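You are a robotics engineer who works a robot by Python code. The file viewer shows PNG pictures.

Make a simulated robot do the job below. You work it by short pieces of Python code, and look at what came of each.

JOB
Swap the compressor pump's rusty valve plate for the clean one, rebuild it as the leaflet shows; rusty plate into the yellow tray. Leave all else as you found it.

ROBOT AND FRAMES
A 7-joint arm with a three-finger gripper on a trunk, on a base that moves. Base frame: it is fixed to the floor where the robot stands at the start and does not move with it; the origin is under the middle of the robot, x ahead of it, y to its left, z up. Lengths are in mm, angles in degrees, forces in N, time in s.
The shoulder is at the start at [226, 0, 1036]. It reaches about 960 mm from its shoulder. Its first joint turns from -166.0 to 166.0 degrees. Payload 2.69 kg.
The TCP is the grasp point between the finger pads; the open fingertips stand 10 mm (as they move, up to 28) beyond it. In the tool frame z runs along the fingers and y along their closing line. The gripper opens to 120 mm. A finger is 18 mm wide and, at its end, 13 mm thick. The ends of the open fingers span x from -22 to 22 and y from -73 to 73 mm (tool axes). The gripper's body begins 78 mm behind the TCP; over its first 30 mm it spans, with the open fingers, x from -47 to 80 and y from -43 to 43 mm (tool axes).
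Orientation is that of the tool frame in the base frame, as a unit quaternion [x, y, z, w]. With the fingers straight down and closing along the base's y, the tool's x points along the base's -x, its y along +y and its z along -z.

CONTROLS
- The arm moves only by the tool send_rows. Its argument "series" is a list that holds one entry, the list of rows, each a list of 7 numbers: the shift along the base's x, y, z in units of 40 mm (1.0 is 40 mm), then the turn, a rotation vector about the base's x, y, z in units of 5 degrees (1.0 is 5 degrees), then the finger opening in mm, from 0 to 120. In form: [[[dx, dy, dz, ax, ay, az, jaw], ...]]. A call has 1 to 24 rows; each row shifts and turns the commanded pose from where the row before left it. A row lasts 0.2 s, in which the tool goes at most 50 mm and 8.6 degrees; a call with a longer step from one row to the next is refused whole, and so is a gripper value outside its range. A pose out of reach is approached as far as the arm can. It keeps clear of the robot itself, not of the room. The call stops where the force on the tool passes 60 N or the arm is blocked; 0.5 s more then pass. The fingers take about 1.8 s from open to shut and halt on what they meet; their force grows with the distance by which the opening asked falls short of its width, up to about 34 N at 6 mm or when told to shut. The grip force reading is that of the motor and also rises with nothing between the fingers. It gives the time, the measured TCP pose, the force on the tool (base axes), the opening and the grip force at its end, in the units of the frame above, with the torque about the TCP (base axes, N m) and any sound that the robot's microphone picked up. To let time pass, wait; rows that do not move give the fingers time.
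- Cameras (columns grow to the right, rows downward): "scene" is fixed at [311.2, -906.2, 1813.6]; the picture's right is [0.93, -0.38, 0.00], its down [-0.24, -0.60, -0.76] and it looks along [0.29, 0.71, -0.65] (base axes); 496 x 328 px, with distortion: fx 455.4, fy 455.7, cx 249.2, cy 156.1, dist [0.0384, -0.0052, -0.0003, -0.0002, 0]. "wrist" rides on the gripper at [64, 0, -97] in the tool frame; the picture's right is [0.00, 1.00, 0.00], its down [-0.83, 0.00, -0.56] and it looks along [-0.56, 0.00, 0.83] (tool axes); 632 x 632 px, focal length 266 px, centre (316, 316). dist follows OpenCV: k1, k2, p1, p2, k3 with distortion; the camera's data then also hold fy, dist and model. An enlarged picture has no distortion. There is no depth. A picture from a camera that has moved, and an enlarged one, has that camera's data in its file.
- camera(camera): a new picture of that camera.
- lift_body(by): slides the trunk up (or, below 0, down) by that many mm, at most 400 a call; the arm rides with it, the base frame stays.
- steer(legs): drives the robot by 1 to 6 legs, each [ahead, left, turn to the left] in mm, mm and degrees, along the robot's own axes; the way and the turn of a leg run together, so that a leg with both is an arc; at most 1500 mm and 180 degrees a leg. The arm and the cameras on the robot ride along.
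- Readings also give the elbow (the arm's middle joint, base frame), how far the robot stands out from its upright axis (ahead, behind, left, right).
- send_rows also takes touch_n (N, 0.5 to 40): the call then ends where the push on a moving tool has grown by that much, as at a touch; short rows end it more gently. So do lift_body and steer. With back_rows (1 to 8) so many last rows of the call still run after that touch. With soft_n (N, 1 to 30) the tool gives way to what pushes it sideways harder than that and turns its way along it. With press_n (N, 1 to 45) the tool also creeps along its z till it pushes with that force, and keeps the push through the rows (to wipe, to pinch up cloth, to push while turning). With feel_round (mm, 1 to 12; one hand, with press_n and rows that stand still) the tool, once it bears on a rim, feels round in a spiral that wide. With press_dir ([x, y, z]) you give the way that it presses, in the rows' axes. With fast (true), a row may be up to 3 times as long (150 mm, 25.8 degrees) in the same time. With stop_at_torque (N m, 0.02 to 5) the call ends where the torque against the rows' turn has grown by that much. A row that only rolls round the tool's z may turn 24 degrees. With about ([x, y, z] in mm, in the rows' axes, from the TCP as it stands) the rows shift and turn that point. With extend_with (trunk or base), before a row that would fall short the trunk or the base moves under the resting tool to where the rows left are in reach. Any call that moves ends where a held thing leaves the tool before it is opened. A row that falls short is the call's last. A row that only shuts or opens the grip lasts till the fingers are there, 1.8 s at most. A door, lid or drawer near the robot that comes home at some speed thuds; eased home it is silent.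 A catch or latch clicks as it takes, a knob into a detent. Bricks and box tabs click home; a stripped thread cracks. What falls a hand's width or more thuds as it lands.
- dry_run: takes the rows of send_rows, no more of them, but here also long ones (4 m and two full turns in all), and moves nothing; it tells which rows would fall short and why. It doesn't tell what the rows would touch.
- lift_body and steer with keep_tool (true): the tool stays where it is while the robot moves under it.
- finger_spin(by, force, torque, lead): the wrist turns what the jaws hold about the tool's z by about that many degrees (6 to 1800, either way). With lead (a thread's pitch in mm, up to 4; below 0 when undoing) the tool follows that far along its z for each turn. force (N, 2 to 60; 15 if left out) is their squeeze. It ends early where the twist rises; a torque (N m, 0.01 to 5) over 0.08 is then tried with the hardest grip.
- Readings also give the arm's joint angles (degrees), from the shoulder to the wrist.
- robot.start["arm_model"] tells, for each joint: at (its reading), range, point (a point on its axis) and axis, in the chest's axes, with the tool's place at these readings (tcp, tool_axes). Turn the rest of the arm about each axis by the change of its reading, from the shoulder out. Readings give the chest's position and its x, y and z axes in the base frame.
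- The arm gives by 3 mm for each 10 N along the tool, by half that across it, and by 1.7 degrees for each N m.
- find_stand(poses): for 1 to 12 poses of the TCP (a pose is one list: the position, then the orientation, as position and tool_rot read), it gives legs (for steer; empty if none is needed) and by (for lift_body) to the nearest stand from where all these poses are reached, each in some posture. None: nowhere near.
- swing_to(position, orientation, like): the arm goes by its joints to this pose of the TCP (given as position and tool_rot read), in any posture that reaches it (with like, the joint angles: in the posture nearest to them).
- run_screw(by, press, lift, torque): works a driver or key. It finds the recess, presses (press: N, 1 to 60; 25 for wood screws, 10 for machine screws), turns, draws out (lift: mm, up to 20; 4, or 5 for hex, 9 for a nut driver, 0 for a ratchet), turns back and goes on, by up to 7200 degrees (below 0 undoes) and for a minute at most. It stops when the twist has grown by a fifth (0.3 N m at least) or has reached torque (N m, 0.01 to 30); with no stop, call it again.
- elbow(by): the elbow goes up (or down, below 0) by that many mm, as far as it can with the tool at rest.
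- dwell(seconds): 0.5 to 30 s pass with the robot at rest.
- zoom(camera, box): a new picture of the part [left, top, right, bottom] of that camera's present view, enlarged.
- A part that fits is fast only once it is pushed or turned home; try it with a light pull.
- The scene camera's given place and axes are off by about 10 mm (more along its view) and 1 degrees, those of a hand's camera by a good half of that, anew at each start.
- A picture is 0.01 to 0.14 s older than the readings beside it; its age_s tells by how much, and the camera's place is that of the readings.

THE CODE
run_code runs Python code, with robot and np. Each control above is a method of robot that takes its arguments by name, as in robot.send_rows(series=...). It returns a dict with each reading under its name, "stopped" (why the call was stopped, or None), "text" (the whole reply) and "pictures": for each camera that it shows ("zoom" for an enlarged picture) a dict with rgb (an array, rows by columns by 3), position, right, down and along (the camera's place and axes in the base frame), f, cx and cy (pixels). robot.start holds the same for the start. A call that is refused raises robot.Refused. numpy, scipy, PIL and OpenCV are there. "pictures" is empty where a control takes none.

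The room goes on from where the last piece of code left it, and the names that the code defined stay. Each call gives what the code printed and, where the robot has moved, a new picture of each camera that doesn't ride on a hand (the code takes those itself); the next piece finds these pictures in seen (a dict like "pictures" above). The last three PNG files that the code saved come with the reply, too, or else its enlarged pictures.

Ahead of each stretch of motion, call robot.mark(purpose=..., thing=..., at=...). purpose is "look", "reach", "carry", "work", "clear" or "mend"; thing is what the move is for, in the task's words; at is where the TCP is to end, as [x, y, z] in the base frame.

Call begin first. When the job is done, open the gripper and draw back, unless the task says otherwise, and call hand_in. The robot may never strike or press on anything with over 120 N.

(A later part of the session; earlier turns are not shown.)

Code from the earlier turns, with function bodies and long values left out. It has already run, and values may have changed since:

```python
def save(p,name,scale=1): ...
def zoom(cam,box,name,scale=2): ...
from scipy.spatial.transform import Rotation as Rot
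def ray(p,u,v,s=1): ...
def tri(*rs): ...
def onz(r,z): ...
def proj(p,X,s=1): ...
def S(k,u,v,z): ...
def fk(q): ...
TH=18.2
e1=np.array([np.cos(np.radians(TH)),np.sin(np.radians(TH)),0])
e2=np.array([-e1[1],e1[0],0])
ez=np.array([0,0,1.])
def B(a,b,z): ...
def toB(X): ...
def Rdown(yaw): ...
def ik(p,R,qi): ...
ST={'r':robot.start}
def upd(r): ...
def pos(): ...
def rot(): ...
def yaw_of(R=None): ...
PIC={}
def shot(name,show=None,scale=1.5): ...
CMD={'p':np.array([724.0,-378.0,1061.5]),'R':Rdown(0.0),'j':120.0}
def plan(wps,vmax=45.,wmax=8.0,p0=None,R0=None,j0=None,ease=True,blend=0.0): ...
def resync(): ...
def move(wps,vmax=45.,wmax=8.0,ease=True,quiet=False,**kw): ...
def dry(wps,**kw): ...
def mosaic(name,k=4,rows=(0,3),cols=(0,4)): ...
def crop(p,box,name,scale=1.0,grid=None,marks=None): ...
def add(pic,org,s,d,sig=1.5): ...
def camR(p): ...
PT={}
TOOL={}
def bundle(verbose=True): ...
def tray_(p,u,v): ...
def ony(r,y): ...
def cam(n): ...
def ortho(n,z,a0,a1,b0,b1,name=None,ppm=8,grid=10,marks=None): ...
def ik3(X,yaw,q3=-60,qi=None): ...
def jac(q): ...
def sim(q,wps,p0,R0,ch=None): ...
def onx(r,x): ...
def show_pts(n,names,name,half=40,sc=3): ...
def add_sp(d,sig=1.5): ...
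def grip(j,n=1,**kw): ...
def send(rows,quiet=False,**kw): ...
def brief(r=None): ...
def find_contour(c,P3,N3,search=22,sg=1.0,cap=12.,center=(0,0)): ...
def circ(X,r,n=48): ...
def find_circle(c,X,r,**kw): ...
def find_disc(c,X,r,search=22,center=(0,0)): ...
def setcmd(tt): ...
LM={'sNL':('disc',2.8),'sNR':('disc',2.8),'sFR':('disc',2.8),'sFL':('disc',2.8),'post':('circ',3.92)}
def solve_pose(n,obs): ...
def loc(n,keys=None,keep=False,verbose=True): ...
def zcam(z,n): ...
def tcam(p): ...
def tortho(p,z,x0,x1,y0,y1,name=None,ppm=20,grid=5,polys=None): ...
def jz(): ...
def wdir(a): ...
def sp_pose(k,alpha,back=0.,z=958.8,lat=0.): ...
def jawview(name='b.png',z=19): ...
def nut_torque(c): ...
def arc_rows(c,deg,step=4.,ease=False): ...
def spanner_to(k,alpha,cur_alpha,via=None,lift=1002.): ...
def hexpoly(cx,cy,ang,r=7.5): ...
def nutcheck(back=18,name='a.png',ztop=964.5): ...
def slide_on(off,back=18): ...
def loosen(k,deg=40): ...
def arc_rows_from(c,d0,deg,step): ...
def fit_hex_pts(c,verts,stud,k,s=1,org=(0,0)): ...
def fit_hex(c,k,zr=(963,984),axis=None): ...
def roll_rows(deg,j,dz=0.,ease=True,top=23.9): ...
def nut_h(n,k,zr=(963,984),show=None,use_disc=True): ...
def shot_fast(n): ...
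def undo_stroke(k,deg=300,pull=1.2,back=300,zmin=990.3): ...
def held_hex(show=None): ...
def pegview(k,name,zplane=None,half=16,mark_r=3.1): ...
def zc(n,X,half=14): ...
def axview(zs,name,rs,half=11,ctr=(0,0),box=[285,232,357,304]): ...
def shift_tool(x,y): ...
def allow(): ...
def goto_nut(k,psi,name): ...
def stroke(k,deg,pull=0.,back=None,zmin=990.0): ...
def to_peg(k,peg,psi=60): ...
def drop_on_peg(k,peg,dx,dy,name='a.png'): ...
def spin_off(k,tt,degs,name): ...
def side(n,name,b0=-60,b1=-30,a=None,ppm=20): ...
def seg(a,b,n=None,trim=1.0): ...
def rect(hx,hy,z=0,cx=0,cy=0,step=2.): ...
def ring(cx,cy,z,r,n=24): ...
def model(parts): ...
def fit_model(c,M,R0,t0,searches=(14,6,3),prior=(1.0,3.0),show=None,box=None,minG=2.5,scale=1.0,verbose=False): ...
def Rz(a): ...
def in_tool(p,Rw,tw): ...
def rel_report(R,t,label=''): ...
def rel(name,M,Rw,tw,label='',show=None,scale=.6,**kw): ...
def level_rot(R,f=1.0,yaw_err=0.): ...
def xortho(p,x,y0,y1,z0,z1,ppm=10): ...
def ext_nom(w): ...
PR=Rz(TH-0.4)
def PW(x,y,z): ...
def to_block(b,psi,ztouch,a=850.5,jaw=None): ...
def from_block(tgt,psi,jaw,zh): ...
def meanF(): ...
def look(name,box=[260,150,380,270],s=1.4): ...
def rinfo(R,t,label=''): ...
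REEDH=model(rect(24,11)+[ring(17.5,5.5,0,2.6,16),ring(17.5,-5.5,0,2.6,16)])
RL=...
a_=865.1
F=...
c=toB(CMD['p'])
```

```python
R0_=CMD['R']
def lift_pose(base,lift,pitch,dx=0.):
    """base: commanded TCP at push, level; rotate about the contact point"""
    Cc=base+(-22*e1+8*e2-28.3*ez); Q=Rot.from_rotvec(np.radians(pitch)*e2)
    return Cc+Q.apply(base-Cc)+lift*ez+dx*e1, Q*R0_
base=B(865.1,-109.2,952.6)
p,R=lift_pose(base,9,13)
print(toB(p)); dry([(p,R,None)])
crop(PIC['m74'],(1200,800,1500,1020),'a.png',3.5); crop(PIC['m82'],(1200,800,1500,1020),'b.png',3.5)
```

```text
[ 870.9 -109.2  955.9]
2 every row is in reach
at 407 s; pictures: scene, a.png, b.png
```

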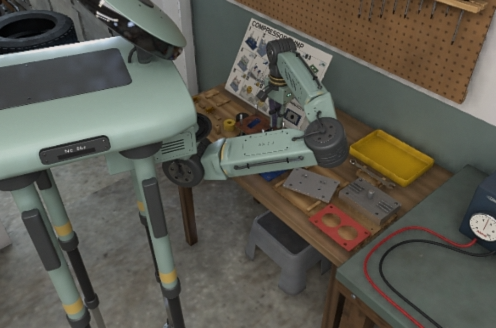

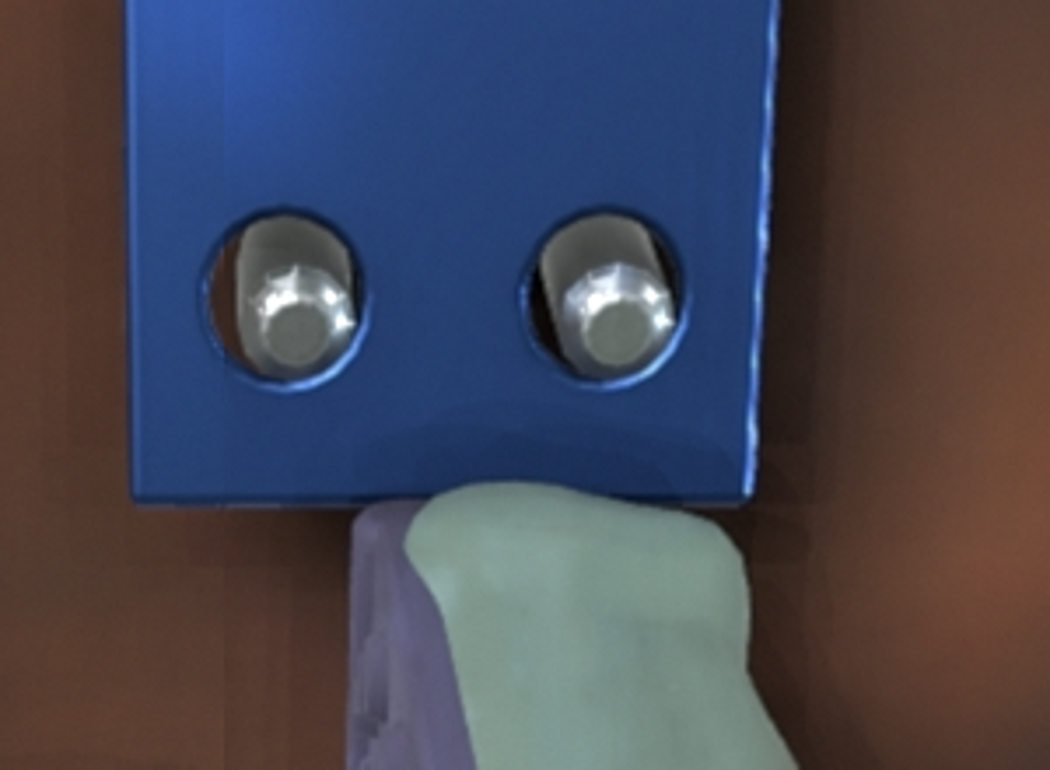

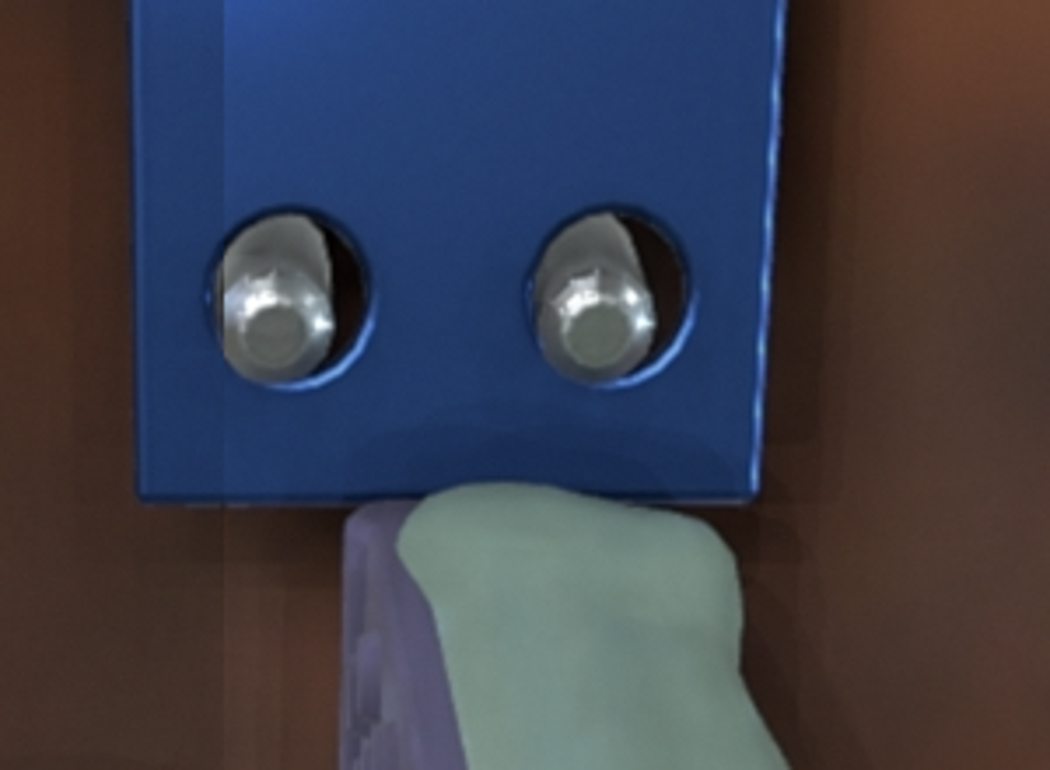

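```python
robot.mark(purpose='mend',thing='right reed (raise its pin end again)',at=B(866,-109.2,962.5).tolist())
b_=-109.3
move([(B(871.5,b_,962),None,4,6),(B(871.5,b_,955.5),None,4,5),(B(871,b_,952.7),None,4,1.4),(B(865.4,b_,952.7),None,4,1.7),(B(865.4,b_,952.7),None,4)],ease=False)
F=toB(meanF()); print(F)
if 5<F[0]<14:
    move([(B(865.4,b_,958.5),None,None,1.2),(B(866.4,b_,962.2),None,None,1.0),(B(866.4,b_,962.2),None,None)],ease=False); F=toB(meanF()); print(F)
mosaic('m84'); tt=loc('m84'); crop(PIC['m84'],(1150,400,1550,1020),'a.png',1.8)
```

```text
t 408.4 B [ 868.8 -109.4  953. ] yaw 17.25 tilt 0.34 -0.06 F(B) [7.7 1.  2.3] T [0.08, -0.17, -0.07] w 4.1 gf 0.1 stop None
    meas-cmd(B) [ 3.4 -0.1  0.3] cmdB [ 865.4 -109.3  952.7] q [38.3, 104.3, -72.7, 122.5, 111.1, -96.2, 70.2] elb [ 712.2 -430.1 1136.5]
[7.7 1.  2.3]
t 410.5 B [ 868.2 -108.5  961.1] yaw 17.36 tilt 0.45 -0.08 F(B) [ 6.5 -0.1 -2.2] T [0.06, -0.23, -0.07] w 4.1 gf 0.3 stop None
    meas-cmd(B) [ 1.8  0.8 -1.1] cmdB [ 866.4 -109.3  962.2] q [38.2, 104.8, -71.7, 122.0, 111.9, -96.9, 70.3] elb [ 710.3 -431.3 1139.3]
[ 6.5 -0.1 -2.2]
m84 true [868.65, -109.57, 961.18] yaw 17.34 true-cmd [2.25, -0.27, -1.02] true-meas [ 0.4 -1.1  0.1] {'sFR': [-0.2, 0.1], 'phNL': [0.0, 0.3], 'phFL': [0.4, -0.1], 'phFR': [-0.1, 0.1], 'portL': [0.2, 0.0], 'portR': [-0.2, -0.3]}
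at 411 s; pictures: scene, a.png
```

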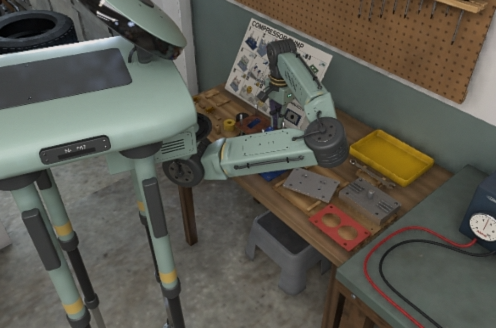

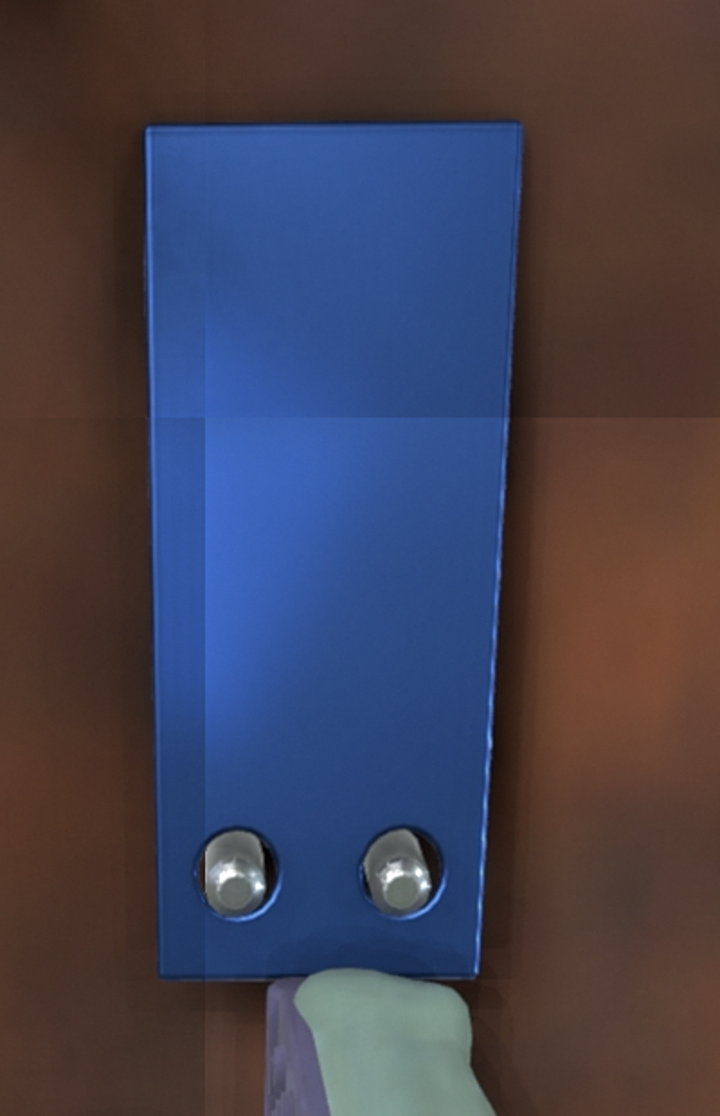

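```python
def rstep(a,z,name,v=0.45):
    move([(B(a,b_,z),None,None,v),(B(a,b_,z),None,None)],ease=False,quiet=True); F=toB(meanF()); print(F, ST['r']['text'].count('sound'))
    mosaic(name); tt=loc(name); crop(PIC[name],(1150,400,1550,1020),'a.png',1.8)
    R,t=fit_model(cam(name),REEDH,PR*Rot.from_euler('y',-10,degrees=True),B(824,-104,929),searches=(24,10,4,3),prior=(5,5)); rinfo(R,t,'R')
    print('rear',toB(t+R.apply([24,0,0])).round(2),'front',toB(t+R.apply([-24,0,0])).round(2))
rstep(867.3,963.0,'m85')
```

```text
[ 3.7 -0.4 -0.5] 0
m85 true [868.95, -109.51, 961.67] yaw 17.39 true-cmd [1.65, -0.21, -1.33] true-meas [ 0.4 -0.1 -0.6] {'sFR': [-0.3, -0.1], 'sFL': [-0.1, -0.1], 'phNL': [0.1, 0.1], 'phNR': [-0.6, 0.2], 'phFL': [0.6, -0.2], 'phFR': [0.1, 0.0], 'portL': [0.5, 0.2], 'portR': [0.0, -0.1]}
R c [823.52, -103.32, 927.96] psi -0.36 pitch(up at rear) 11.03 roll 1.17
rear [ 847.1 -103.5  932.6] front [ 800.  -103.2  923.4]
at 411 s; pictures: scene, a.png
```

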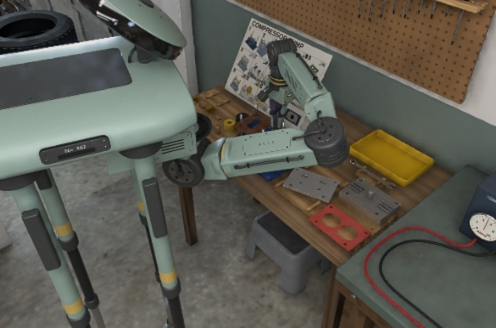

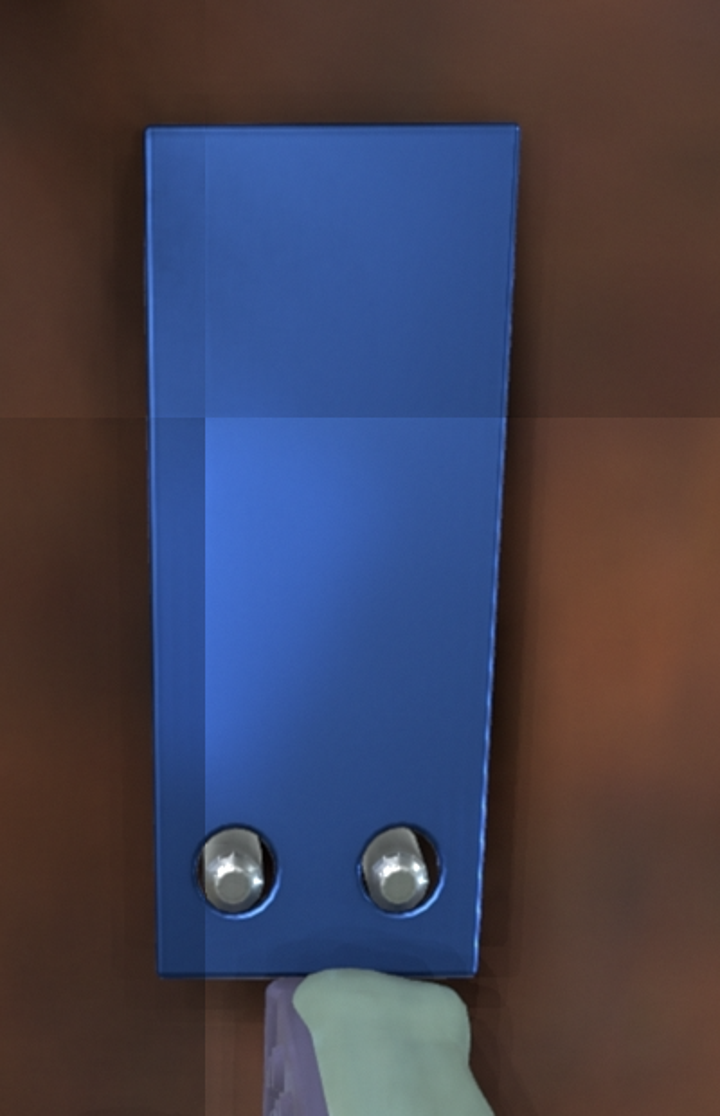

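```python
rstep(867.2,963.8,'m86')
```

```text
[4.7 0.6 0.1] 0
m86 true [868.81, -109.47, 962.61] yaw 17.43 true-cmd [1.61, -0.17, -1.19] true-meas [ 0.1 -0.4  0. ] {'sFR': [-0.2, -0.1], 'sFL': [-0.1, -0.0], 'phNL': [-0.1, -0.0], 'phNR': [-0.4, 0.3], 'phFL': [0.6, -0.1], 'phFR': [0.3, 0.2], 'portL': [0.3, -0.0], 'portR': [-0.1, -0.2]}
R c [823.38, -103.19, 928.53] psi -0.42 pitch(up at rear) 12.33 roll 1.10
rear [ 846.8 -103.4  933.7] front [ 799.9 -103.   923.4]
at 412 s; pictures: scene, a.png
```

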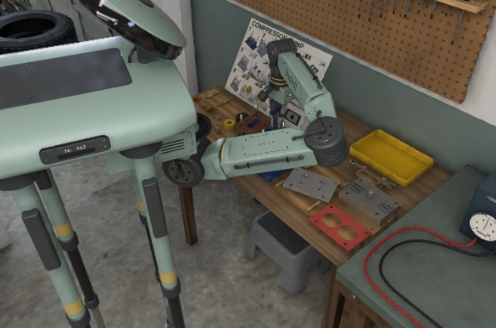

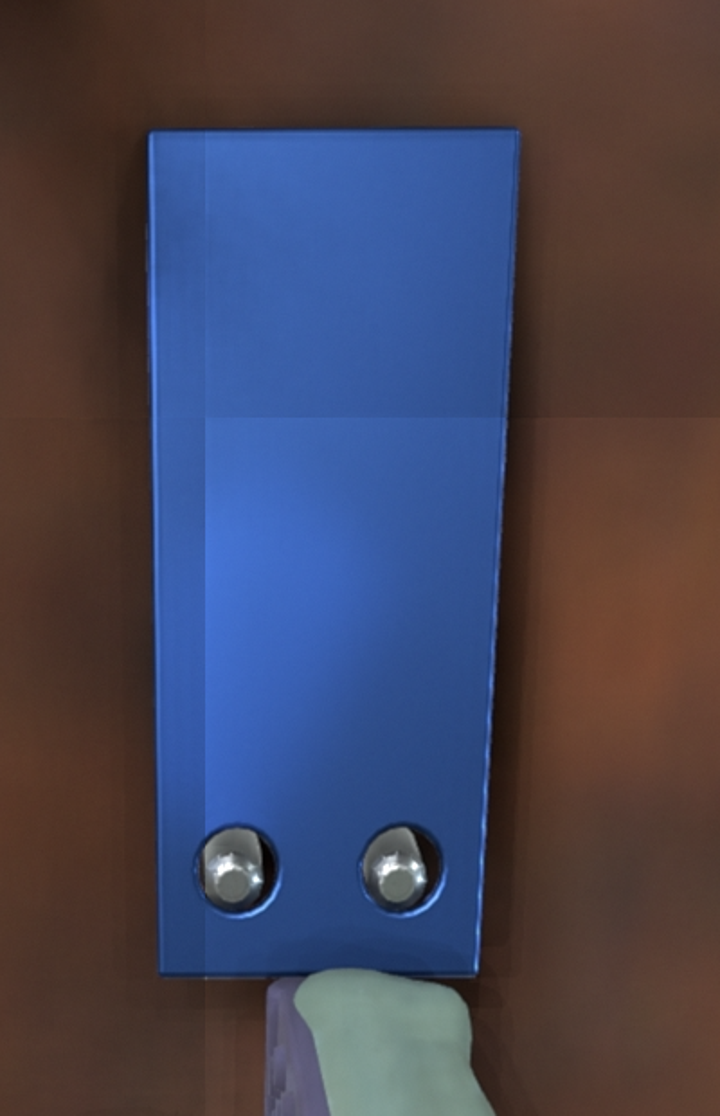

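```python
rstep(867.2,964.3,'m87',0.25)
```

```text
[ 3.   0.5 -0.7] 0
m87 true [868.8, -109.5, 962.78] yaw 17.39 true-cmd [1.6, -0.2, -1.52] true-meas [ 0.2 -0.4  0.1] {'sFR': [-0.3, -0.3], 'sFL': [-0.0, 0.1], 'phNL': [-0.1, -0.1], 'phNR': [-0.5, 0.4], 'phFL': [0.6, -0.0], 'phFR': [0.1, -0.0], 'portL': [0.4, -0.0], 'portR': [0.0, 0.0]}
R c [823.43, -103.21, 928.53] psi -0.42 pitch(up at rear) 12.47 roll 1.12
rear [ 846.9 -103.4  933.7] front [ 800.  -103.   923.3]
at 412 s; pictures: scene, a.png
```

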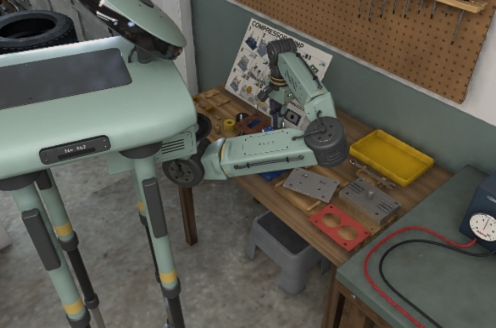

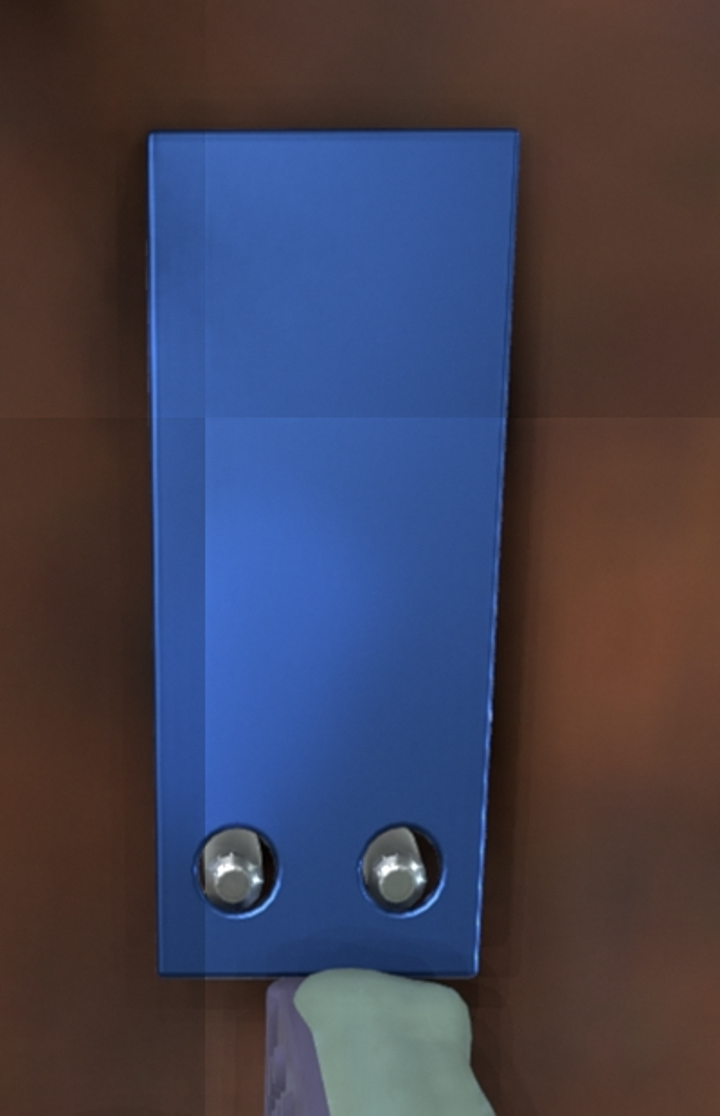

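```python
rstep(867.0,964.8,'m88',0.25)
```

```text
[-0.3  0.1  0.6] 0
m88 true [868.29, -109.69, 964.02] yaw 17.45 true-cmd [1.29, -0.39, -0.78] true-meas [-0.1  0.7 -0.4] {'sFR': [-0.3, -0.4], 'sFL': [-0.0, 0.4], 'phNL': [-0.2, -0.3], 'phNR': [-0.6, 0.4], 'phFL': [0.7, -0.2], 'phFR': [0.5, 0.2], 'portL': [0.4, -0.1], 'portR': [-0.0, -0.1]}
R c [822.71, -103.54, 929.23] psi -0.63 pitch(up at rear) 13.50 roll 0.90
rear [ 846.  -103.8  934.8] front [ 799.4 -103.3  923.6]
at 413 s; pictures: scene, a.png
```

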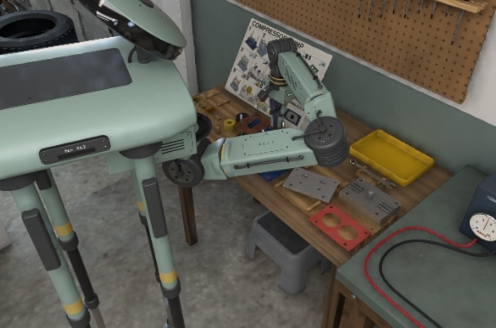

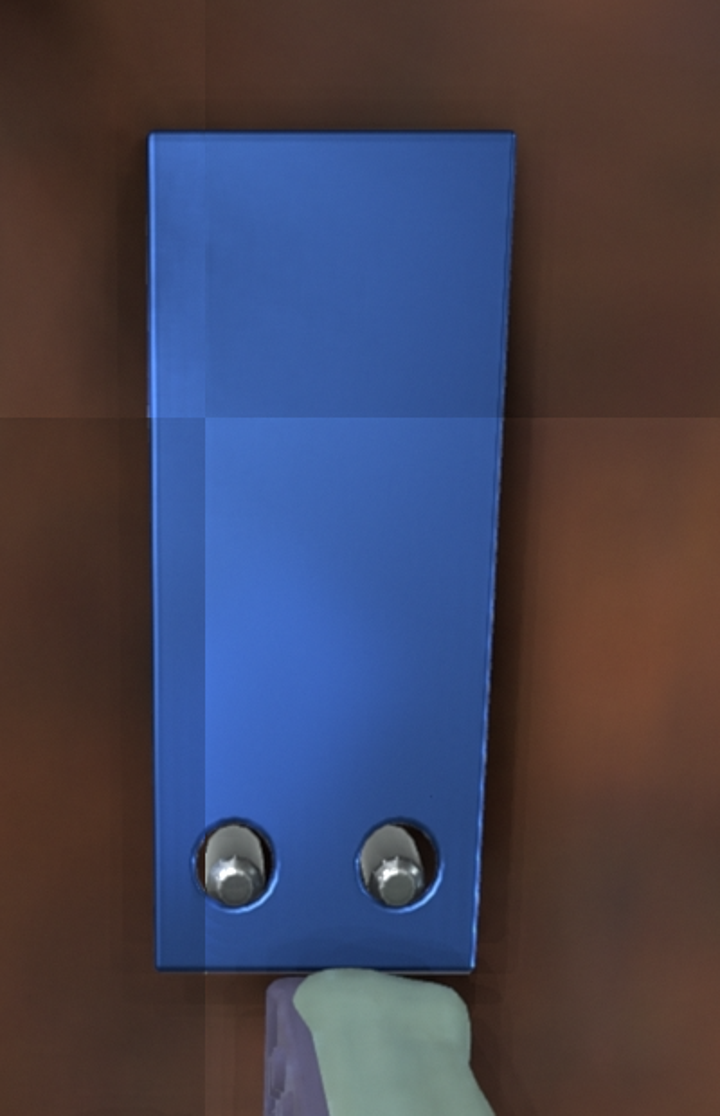

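```python
move([(B(867.0,b_,964.1),None,None,0.4)],ease=False,quiet=True)
rstep(864.3,964.0,'m89',0.7)
crop(PIC['m89'],(1000,200,2200,1200),'b.png',1.0)
```

```text
[ 0.1 -0.3 -0.4] 0
m89 true [865.65, -109.41, 963.07] yaw 17.49 true-cmd [1.35, -0.11, -0.93] true-meas [-0.7 -0.4  0.4] {'sFR': [-0.2, 0.3], 'phNL': [-0.3, -0.2], 'phNR': [-0.2, 0.2], 'phFL': [0.2, -0.3], 'phFR': [0.4, -0.0], 'portL': [-0.1, -0.1], 'portR': [0.1, -0.1]}
R c [824.43, -103.41, 930.19] psi -0.56 pitch(up at rear) 10.68 roll 1.05
rear [ 848.  -103.6  934.6] front [ 800.9 -103.2  925.7]
at 415 s; pictures: scene, a.png, b.png
```

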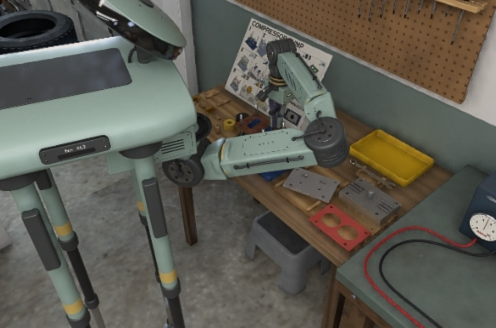

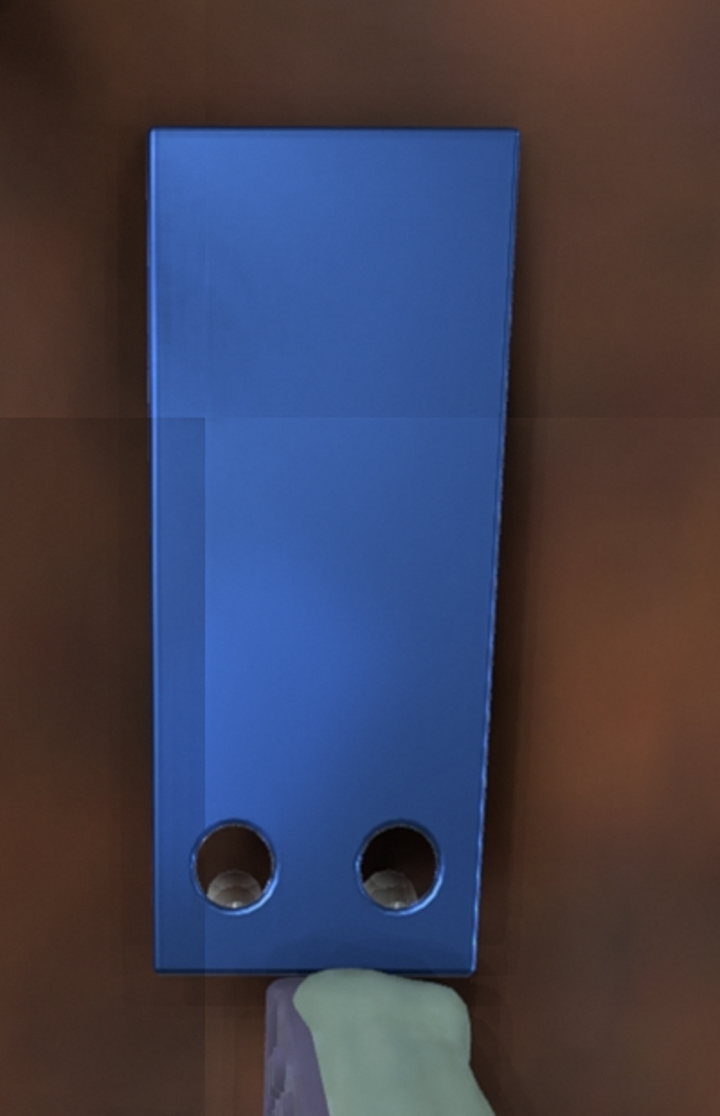

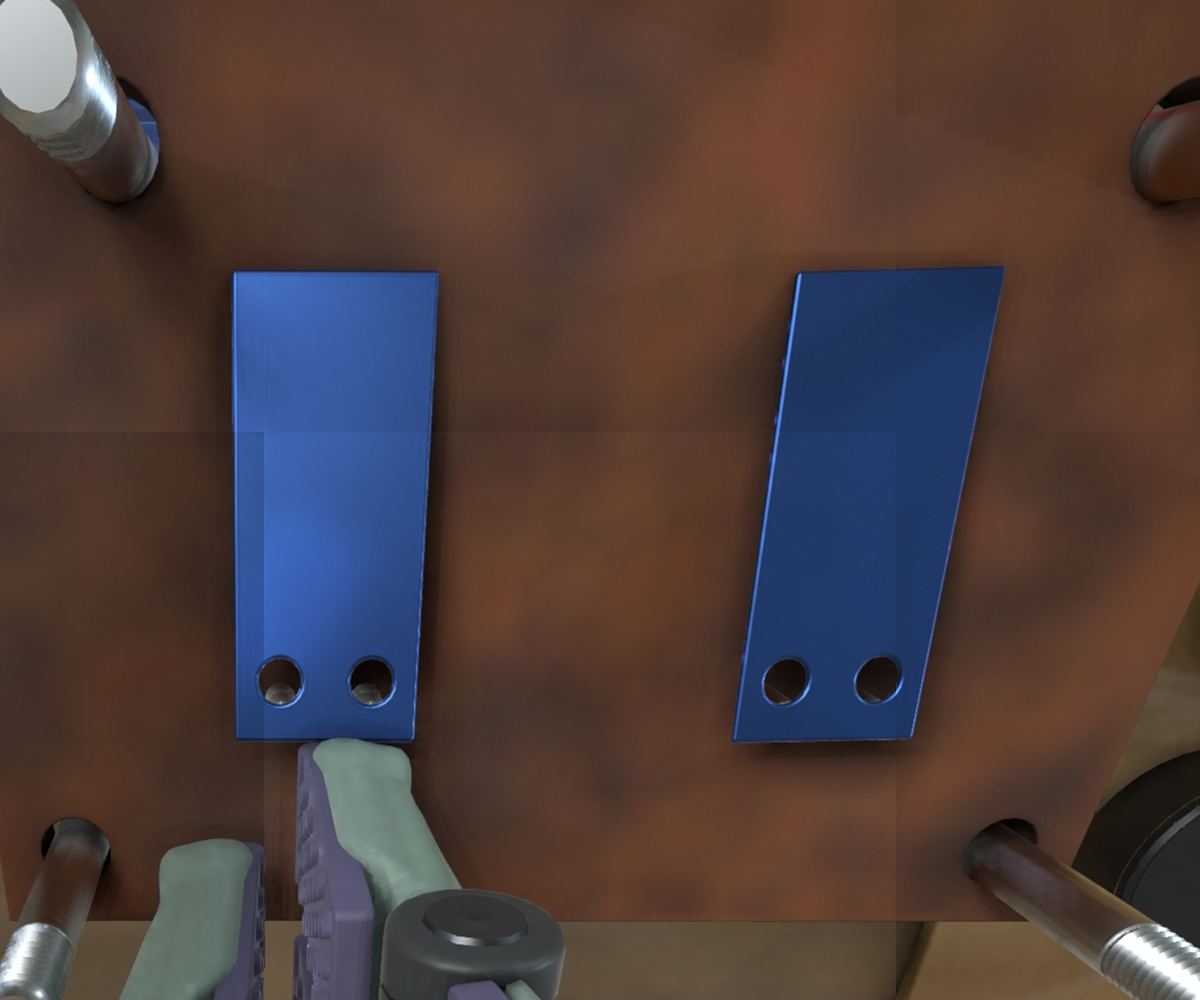

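```python
R,t=fit_model(cam('m89'),REEDH,PR*Rot.from_euler('y',-13.5,degrees=True),B(820,-103.6,929.3),searches=(14,6,3),prior=(5,5),verbose=True); rinfo(R,t,'R'); RRr=(R,t)
R,t=fit_model(cam('m89'),REEDH,*RL,searches=(14,6,3),prior=(5,5),verbose=True); rinfo(R,t,'L'); RLr=(R,t)
print([ (w,round(float(ext_nom(w))+2.4,2)) for w in (18,22,26,30,34)])
def Rp(psi,pitch): # lean about the hand's own closing line
    return Rdown(TH+psi)*Rot.from_euler('y',pitch,degrees=True)
Rg=Rp(-0.6,-8); print('tool z',toB(Rg.apply([0,0,100])))
b_=toB(RRr[1])[1]
robot.mark(purpose='reach',thing='right reed',at=B(829.1,b_,958.2).tolist())
move([(B(864.5,-107,971),None,4,8),(B(845,b_,973),Rp(-0.6,-4),14,14),(B(829,b_,971),Rg,34,14),(B(828.7,b_,962),Rg,34,7)])
mosaic('m90'); tt=loc('m90'); crop(PIC['m90'],(800,500,1800,1500),'a.png',1.0)
```

```text
edges 102 of 102 inl 96 med 0.31
R c [819.82, -103.35, 929.13] psi -0.78 pitch(up at rear) 13.78 roll 1.21
edges 102 of 102 inl 88 med 0.16
L c [820.21, -42.38, 929.09] psi 0.56 pitch(up at rear) 12.27 roll 0.51
[(18, 30.05), (22, 30.23), (26, 30.34), (30, 30.4), (34, 30.39)]
tool z [ 13.9  -0.1 -99. ]
t 416.7 B [ 829.1 -102.7  960.7] yaw 17.53 tilt 8.10 -0.07 F(B) [-0.1  0.1 -0.7] T [0.05, -0.02, -0.02] w 34.0 gf 0.0 stop None
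    meas-cmd(B) [ 0.4  0.7 -1.3] cmdB [ 828.7 -103.3  962. ] q [42.6, 105.8, -67.2, 133.9, 109.2, -92.9, 77.7] elb [ 688.3 -443.8 1151. ]
m90 true [828.66, -103.53, 961.09] yaw 17.48 true-cmd [-0.04, -0.18, -0.91] true-meas [-0.4 -0.8  0.4] {'sNL': [-0.4, 0.2], 'sFL': [1.1, -0.0], 'phNL': [-0.1, 0.0], 'phNR': [-0.5, -0.1], 'phFL': [0.2, -0.1], 'phFR': [0.3, -0.3], 'portL': [-0.2, -0.0], 'portR': [0.0, 0.1]}
at 417 s; pictures: scene, a.png
```

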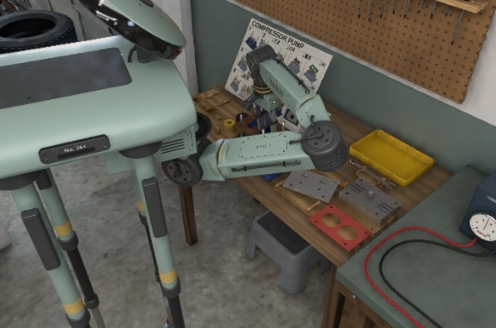

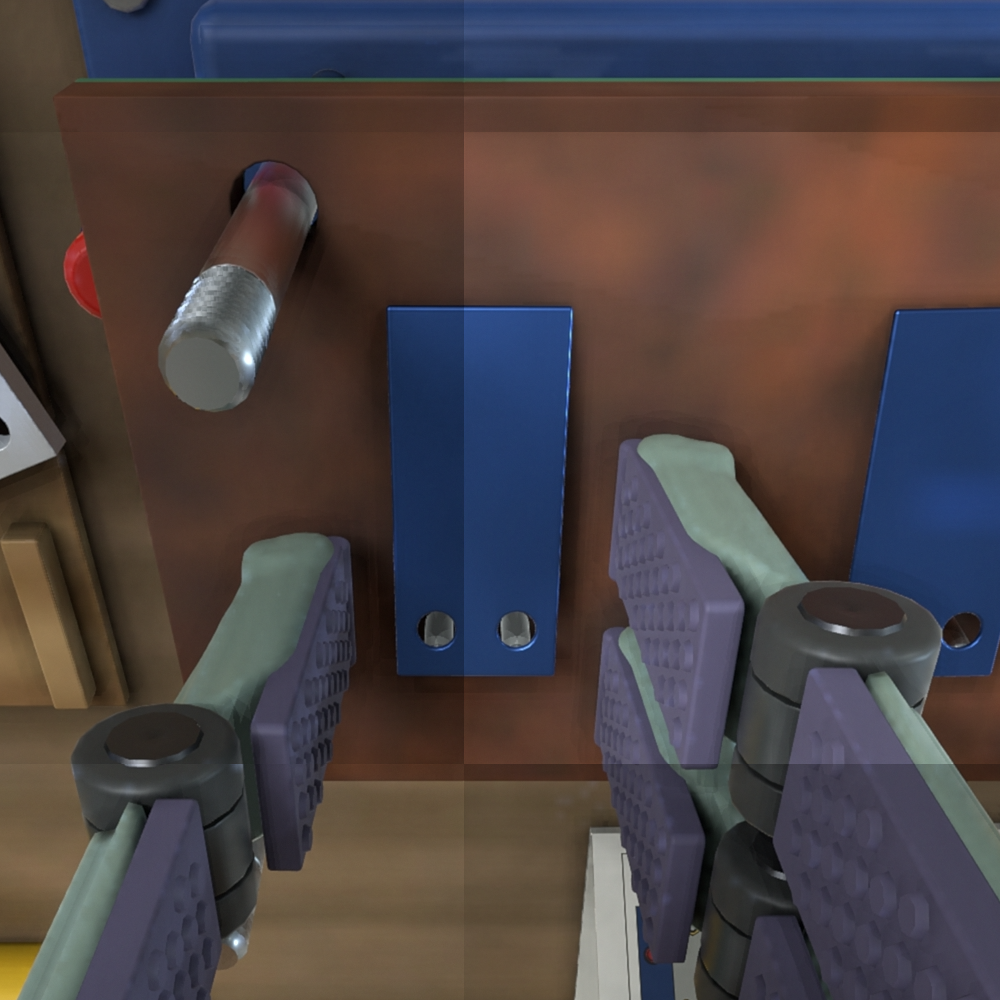

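```python
move([(B(828.7,b_,958.9),None,26,1.6)],ease=False)
grip(19.5); 
mosaic('m91'); tt=loc('m91')
if ST['r']['grip_force']>3 and ST['r']['grip_width']>18.5:
    robot.mark(purpose='carry',thing='right reed (to a block of the left board)',at=B(853.4,303.9,838).tolist())
    move([(B(828.7,b_,972),None,None,7)],ease=False)
    mosaic('m92'); tt=loc('m92'); crop(PIC['m92'],(800,500,1800,1500),'a.png',1.0)
else: crop(PIC['m91'],(800,500,1800,1500),'a.png',1.0)
```

```text
t 417.4 B [ 828.4 -103.6  958. ] yaw 17.52 tilt 7.97 -0.17 F(B) [0.2 0.2 0.5] T [0.03, 0.01, 0.01] w 26.1 gf 0.0 stop None
    meas-cmd(B) [-0.3 -0.3 -0.9] cmdB [ 828.7 -103.3  958.9] q [42.6, 105.6, -67.6, 134.1, 108.8, -92.7, 77.8] elb [ 689.1 -441.3 1151.6]
t 418.0 B [ 828.3 -103.6  958. ] yaw 17.52 tilt 7.97 -0.17 F(B) [0.1 0.6 0.1] T [-0.01, 0.01, 0.0] w 22.1 gf 8.6 stop None
    ['mean force: [-0.23, -0.12, -0.14]']
    meas-cmd(B) [-0.4 -0.2 -0.9] cmdB [ 828.7 -103.3  958.9] q [42.6, 105.6, -67.6, 134.2, 108.8, -92.7, 77.8] elb [ 689.1 -441.3 1151.6]
m91 true [828.61, -103.39, 958.0] yaw 17.50 true-cmd [-0.09, -0.04, -0.9] true-meas [ 0.3  0.2 -0. ] {'sNL': [-0.7, -0.1], 'sFL': [1.1, 0.4], 'phNL': [0.0, 0.2], 'phNR': [-0.1, 0.2], 'phFL': [0.3, -0.2], 'phFR': [0.1, -0.4], 'portL': [-0.1, -0.2], 'portR': [-0.1, -0.1]}
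t 418.9 B [ 828.6 -102.5  971.8] yaw 17.52 tilt 7.97 -0.17 F(B) [1.  0.5 1.1] T [-0.01, 0.01, -0.01] w 22.1 gf 10.3 stop None
    meas-cmd(B) [-0.1  0.8 -0.2] cmdB [ 828.7 -103.3  972. ] q [42.5, 106.2, -65.8, 133.1, 110.5, -93.9, 77.3] elb [ 687.6 -443.  1157.6]
m92 true [828.47, -103.62, 971.19] yaw 17.52 true-cmd [-0.23, -0.27, -0.81] true-meas [-0.2 -1.1 -0.6] {'sNL': [0.3, -0.0], 'sNR': [-0.1, -0.4], 'sFL': [-0.9, 0.2], 'phNL': [0.1, 0.4], 'phNR': [-0.4, 0.3], 'phFL': [0.4, -0.1], 'phFR': [0.5, -0.3], 'portL': [0.1, -0.0], 'portR': [-0.1, -0.0]}
at 419 s; pictures: scene, a.png
```

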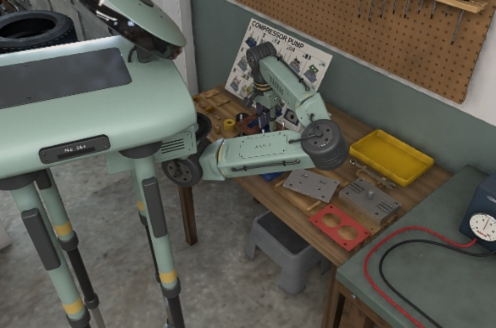

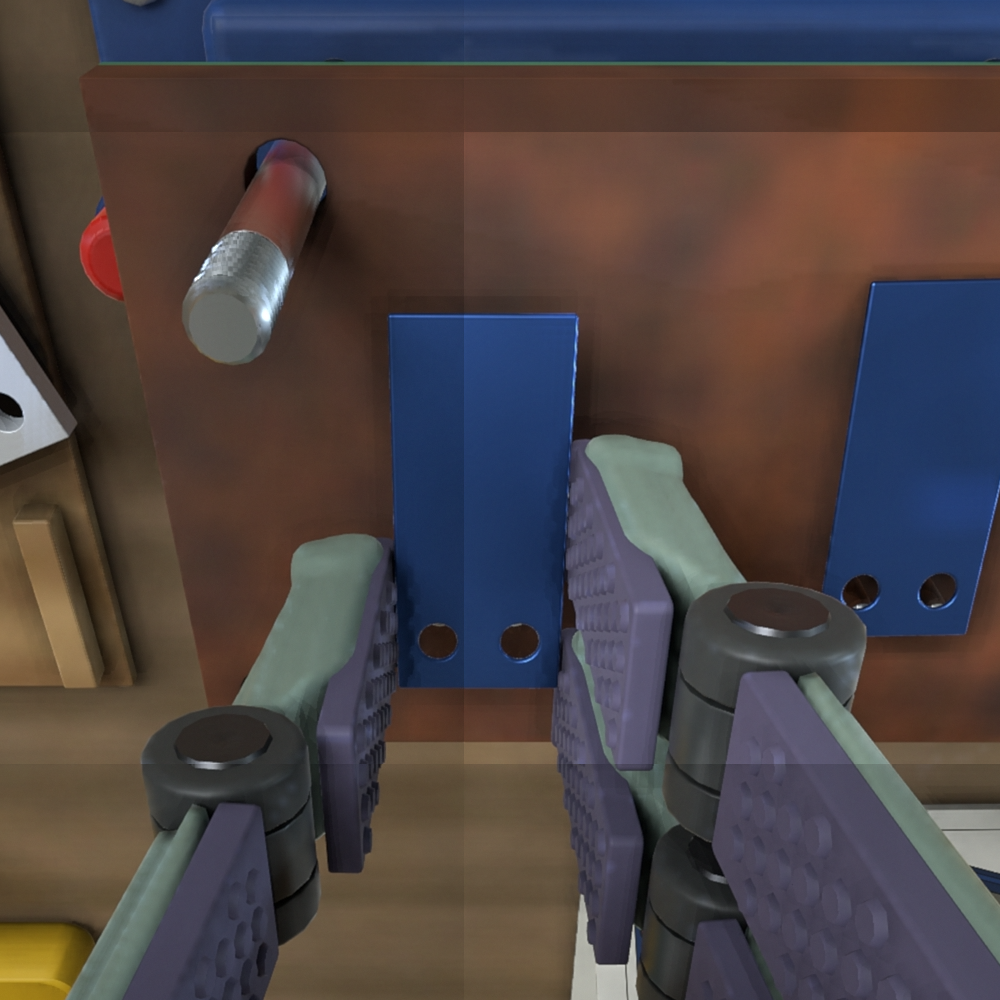

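```python
m=PIC['m92']
Rt_,tt_=TOOL['m91']; R0r=Rt_.inv()*RRr[0]; t0r=Rt_.inv().apply(RRr[1]-tt_)
Rin,tin=fit_model(tcam(m),REEDH,R0r,t0r,searches=(16,8,3),prior=(2,2),show='a.png',verbose=True); rel_report(R0r,t0r,'expected'); rel_report(Rin,tin,'reed')
print([k for k in PT if k.startswith(('blk','peg','b'))], list(LM.keys()))
def carry_block(b,psi,zh,a):
    c=toB(CMD['p']); y0=yaw_of(CMD['R'])-TH; f=lambda t: TH+y0+t*(psi-y0)
    return [(B(c[0],c[1],1012),f(0.05),None,22),(B(830,max(c[1]+30,40),1016),f(.35)),(B(a,b-30,940),f(.85)),(B(a,b,zh+22),f(1),None,35),(B(a,b,zh),None,None,14)]
wps=carry_block(303.9+9,90,850,853.4); dry(wps)
```

```text
edges 102 of 102 inl 77 med 0.52
expected in tool: t [12.72, -0.03, 27.36] normal lean x,y (deg) 5.78 -1.29 x-axis at -179.91
reed in tool: t [12.83, 0.21, 27.18] normal lean x,y (deg) 2.83 -0.69 x-axis at 179.98
['blk0', 'blk1', 'blk2', 'blk3', 'boltFR', 'boltNL', 'boltNR', 'peg0', 'peg1', 'peg2', 'peg3'] ['sNL', 'sNR', 'sFR', 'sFL', 'post', 'phNL', 'phNR', 'phFL', 'phFR', 'portL', 'portR']
16 every row is in reach
at 419 s; pictures: scene, a.png
```

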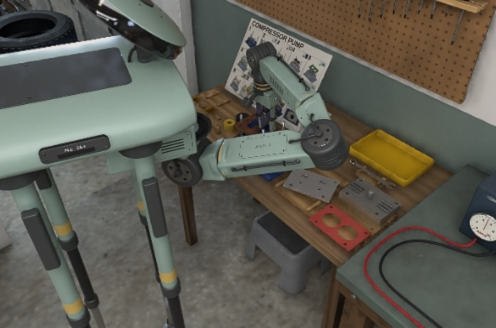

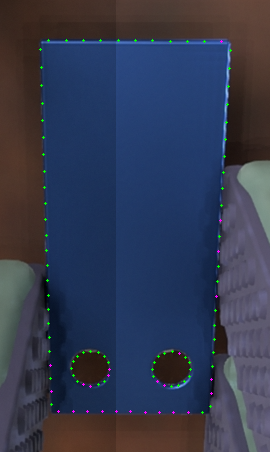

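```python
robot.mark(purpose='carry',thing='right reed (to a block of the left board)',at=B(853.4,313,838).tolist())
move(wps)
mosaic('m93'); c=cam('m93'); ortho('m93',810.5,800,900,230,380,'a.png',7,marks=[toB(PT['blk2'])[:2].tolist()]); crop(PIC['m93'],(800,500,1800,1500),'b.png',1.0)
```

```text
t 422.5 B [854.6 314.1 850. ] yaw 107.82 tilt 0.09 0.07 F(B) [-0.3  0.1  0.5] T [-0.01, -0.02, 0.01] w 22.1 gf 9.8 stop None
    meas-cmd(B) [1.2 1.2 0. ] cmdB [853.4 312.9 850. ] q [-31.1, 96.3, -90.2, 79.2, 96.1, -90.8, 2.5] elb [ 832.1  -49.6 1073.3]
at 423 s; pictures: scene, a.png, b.png
```

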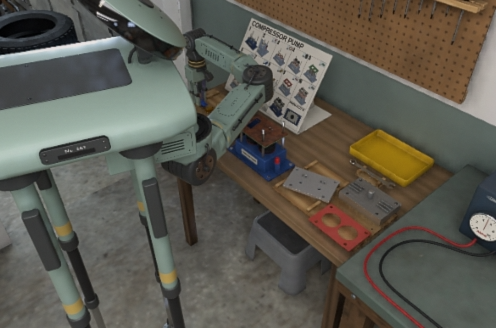

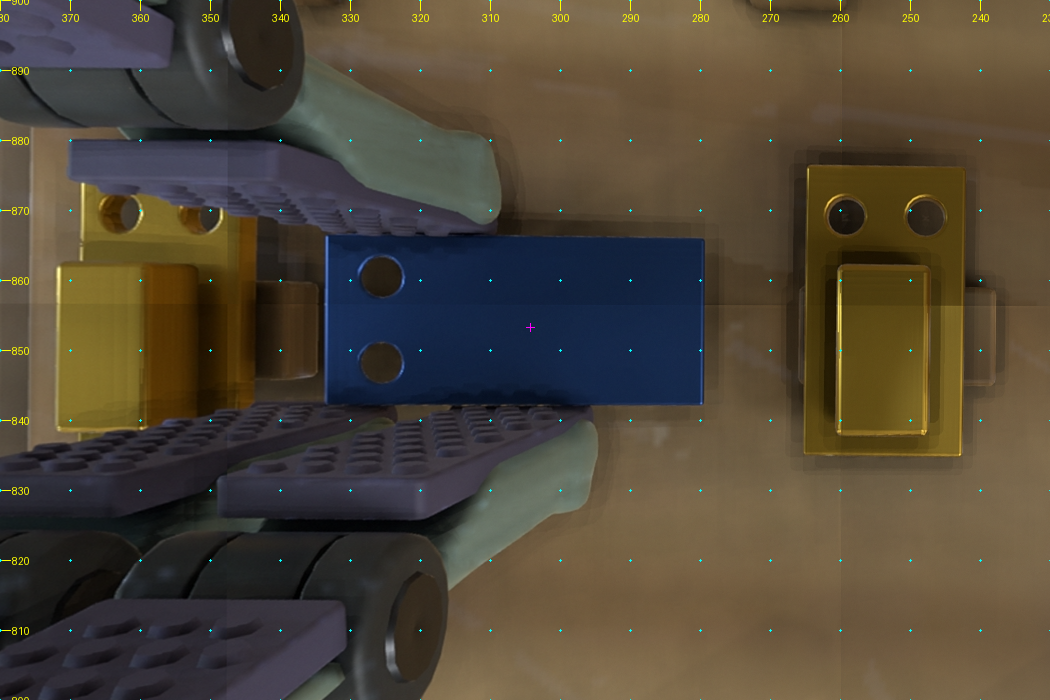

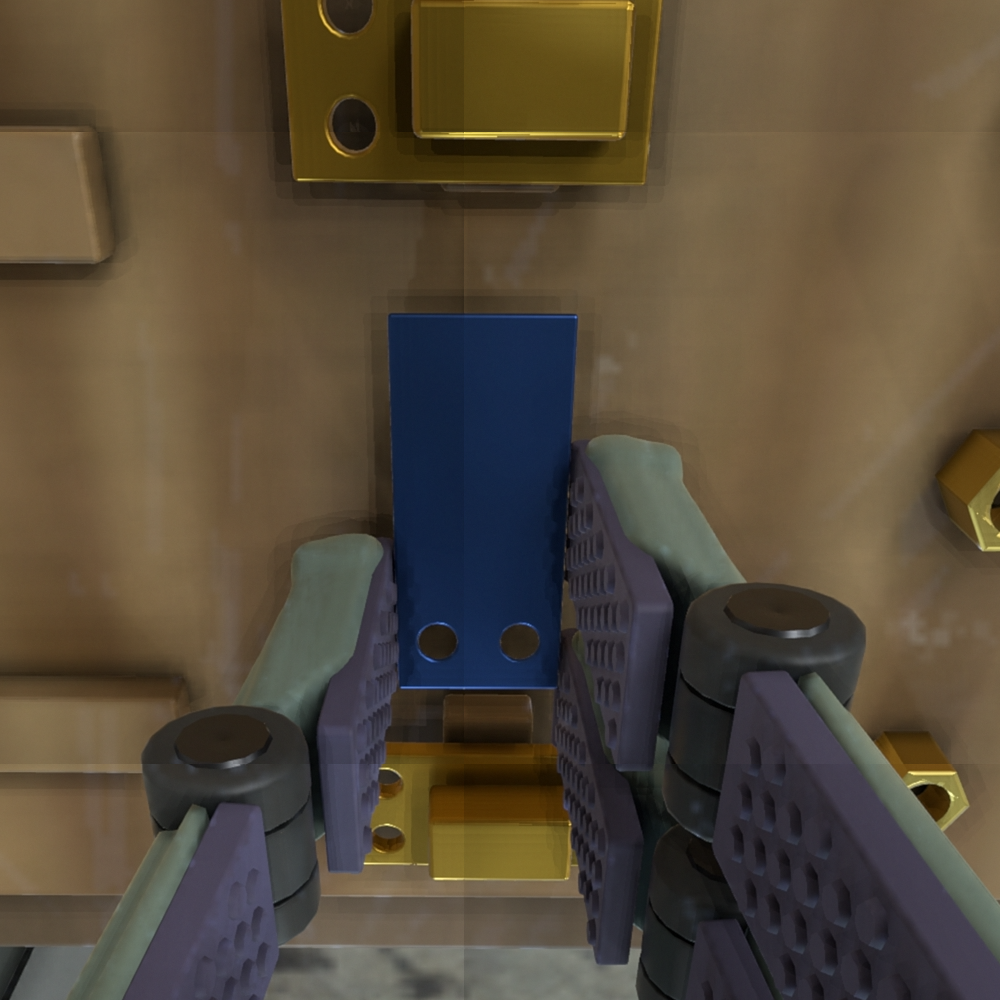

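```python
move([(B(851.7,312,842),None,None,8)],ease=False,quiet=True)
r=move([(B(851.7,312,835.5),None,None,1.2)],ease=False,touch_n=1.5)
mosaic('m94'); crop(PIC['m94'],(800,500,1800,1500),'b.png',1.0)
R,t=fit_model(tcam(PIC['m94']),REEDH,Rin,tin,searches=(16,8,3),prior=(2,2)); rel_report(R,t,'reed')
```

```text
t 424.5 B [853.  310.8 839.9] yaw 107.73 tilt 0.19 0.13 F(B) [ 0.2 -0.3  0.4] T [-0.01, 0.03, -0.03] w 22.1 gf 9.7 stop stopped in row 4: the force on the tool changed by as much as was asked; the commanded pose now lies on the row's line, as far along as the tool got
    meas-cmd(B) [ 1.3 -1.2  0. ] cmdB [851.7 312.  839.9] q [-30.7, 95.4, -90.6, 80.3, 95.3, -90.2, 3.1] elb [ 835.7  -51.  1069.7]
reed in tool: t [13.01, 0.07, 26.59] normal lean x,y (deg) 1.58 -0.24 x-axis at 179.88
at 425 s; pictures: scene, b.png
```

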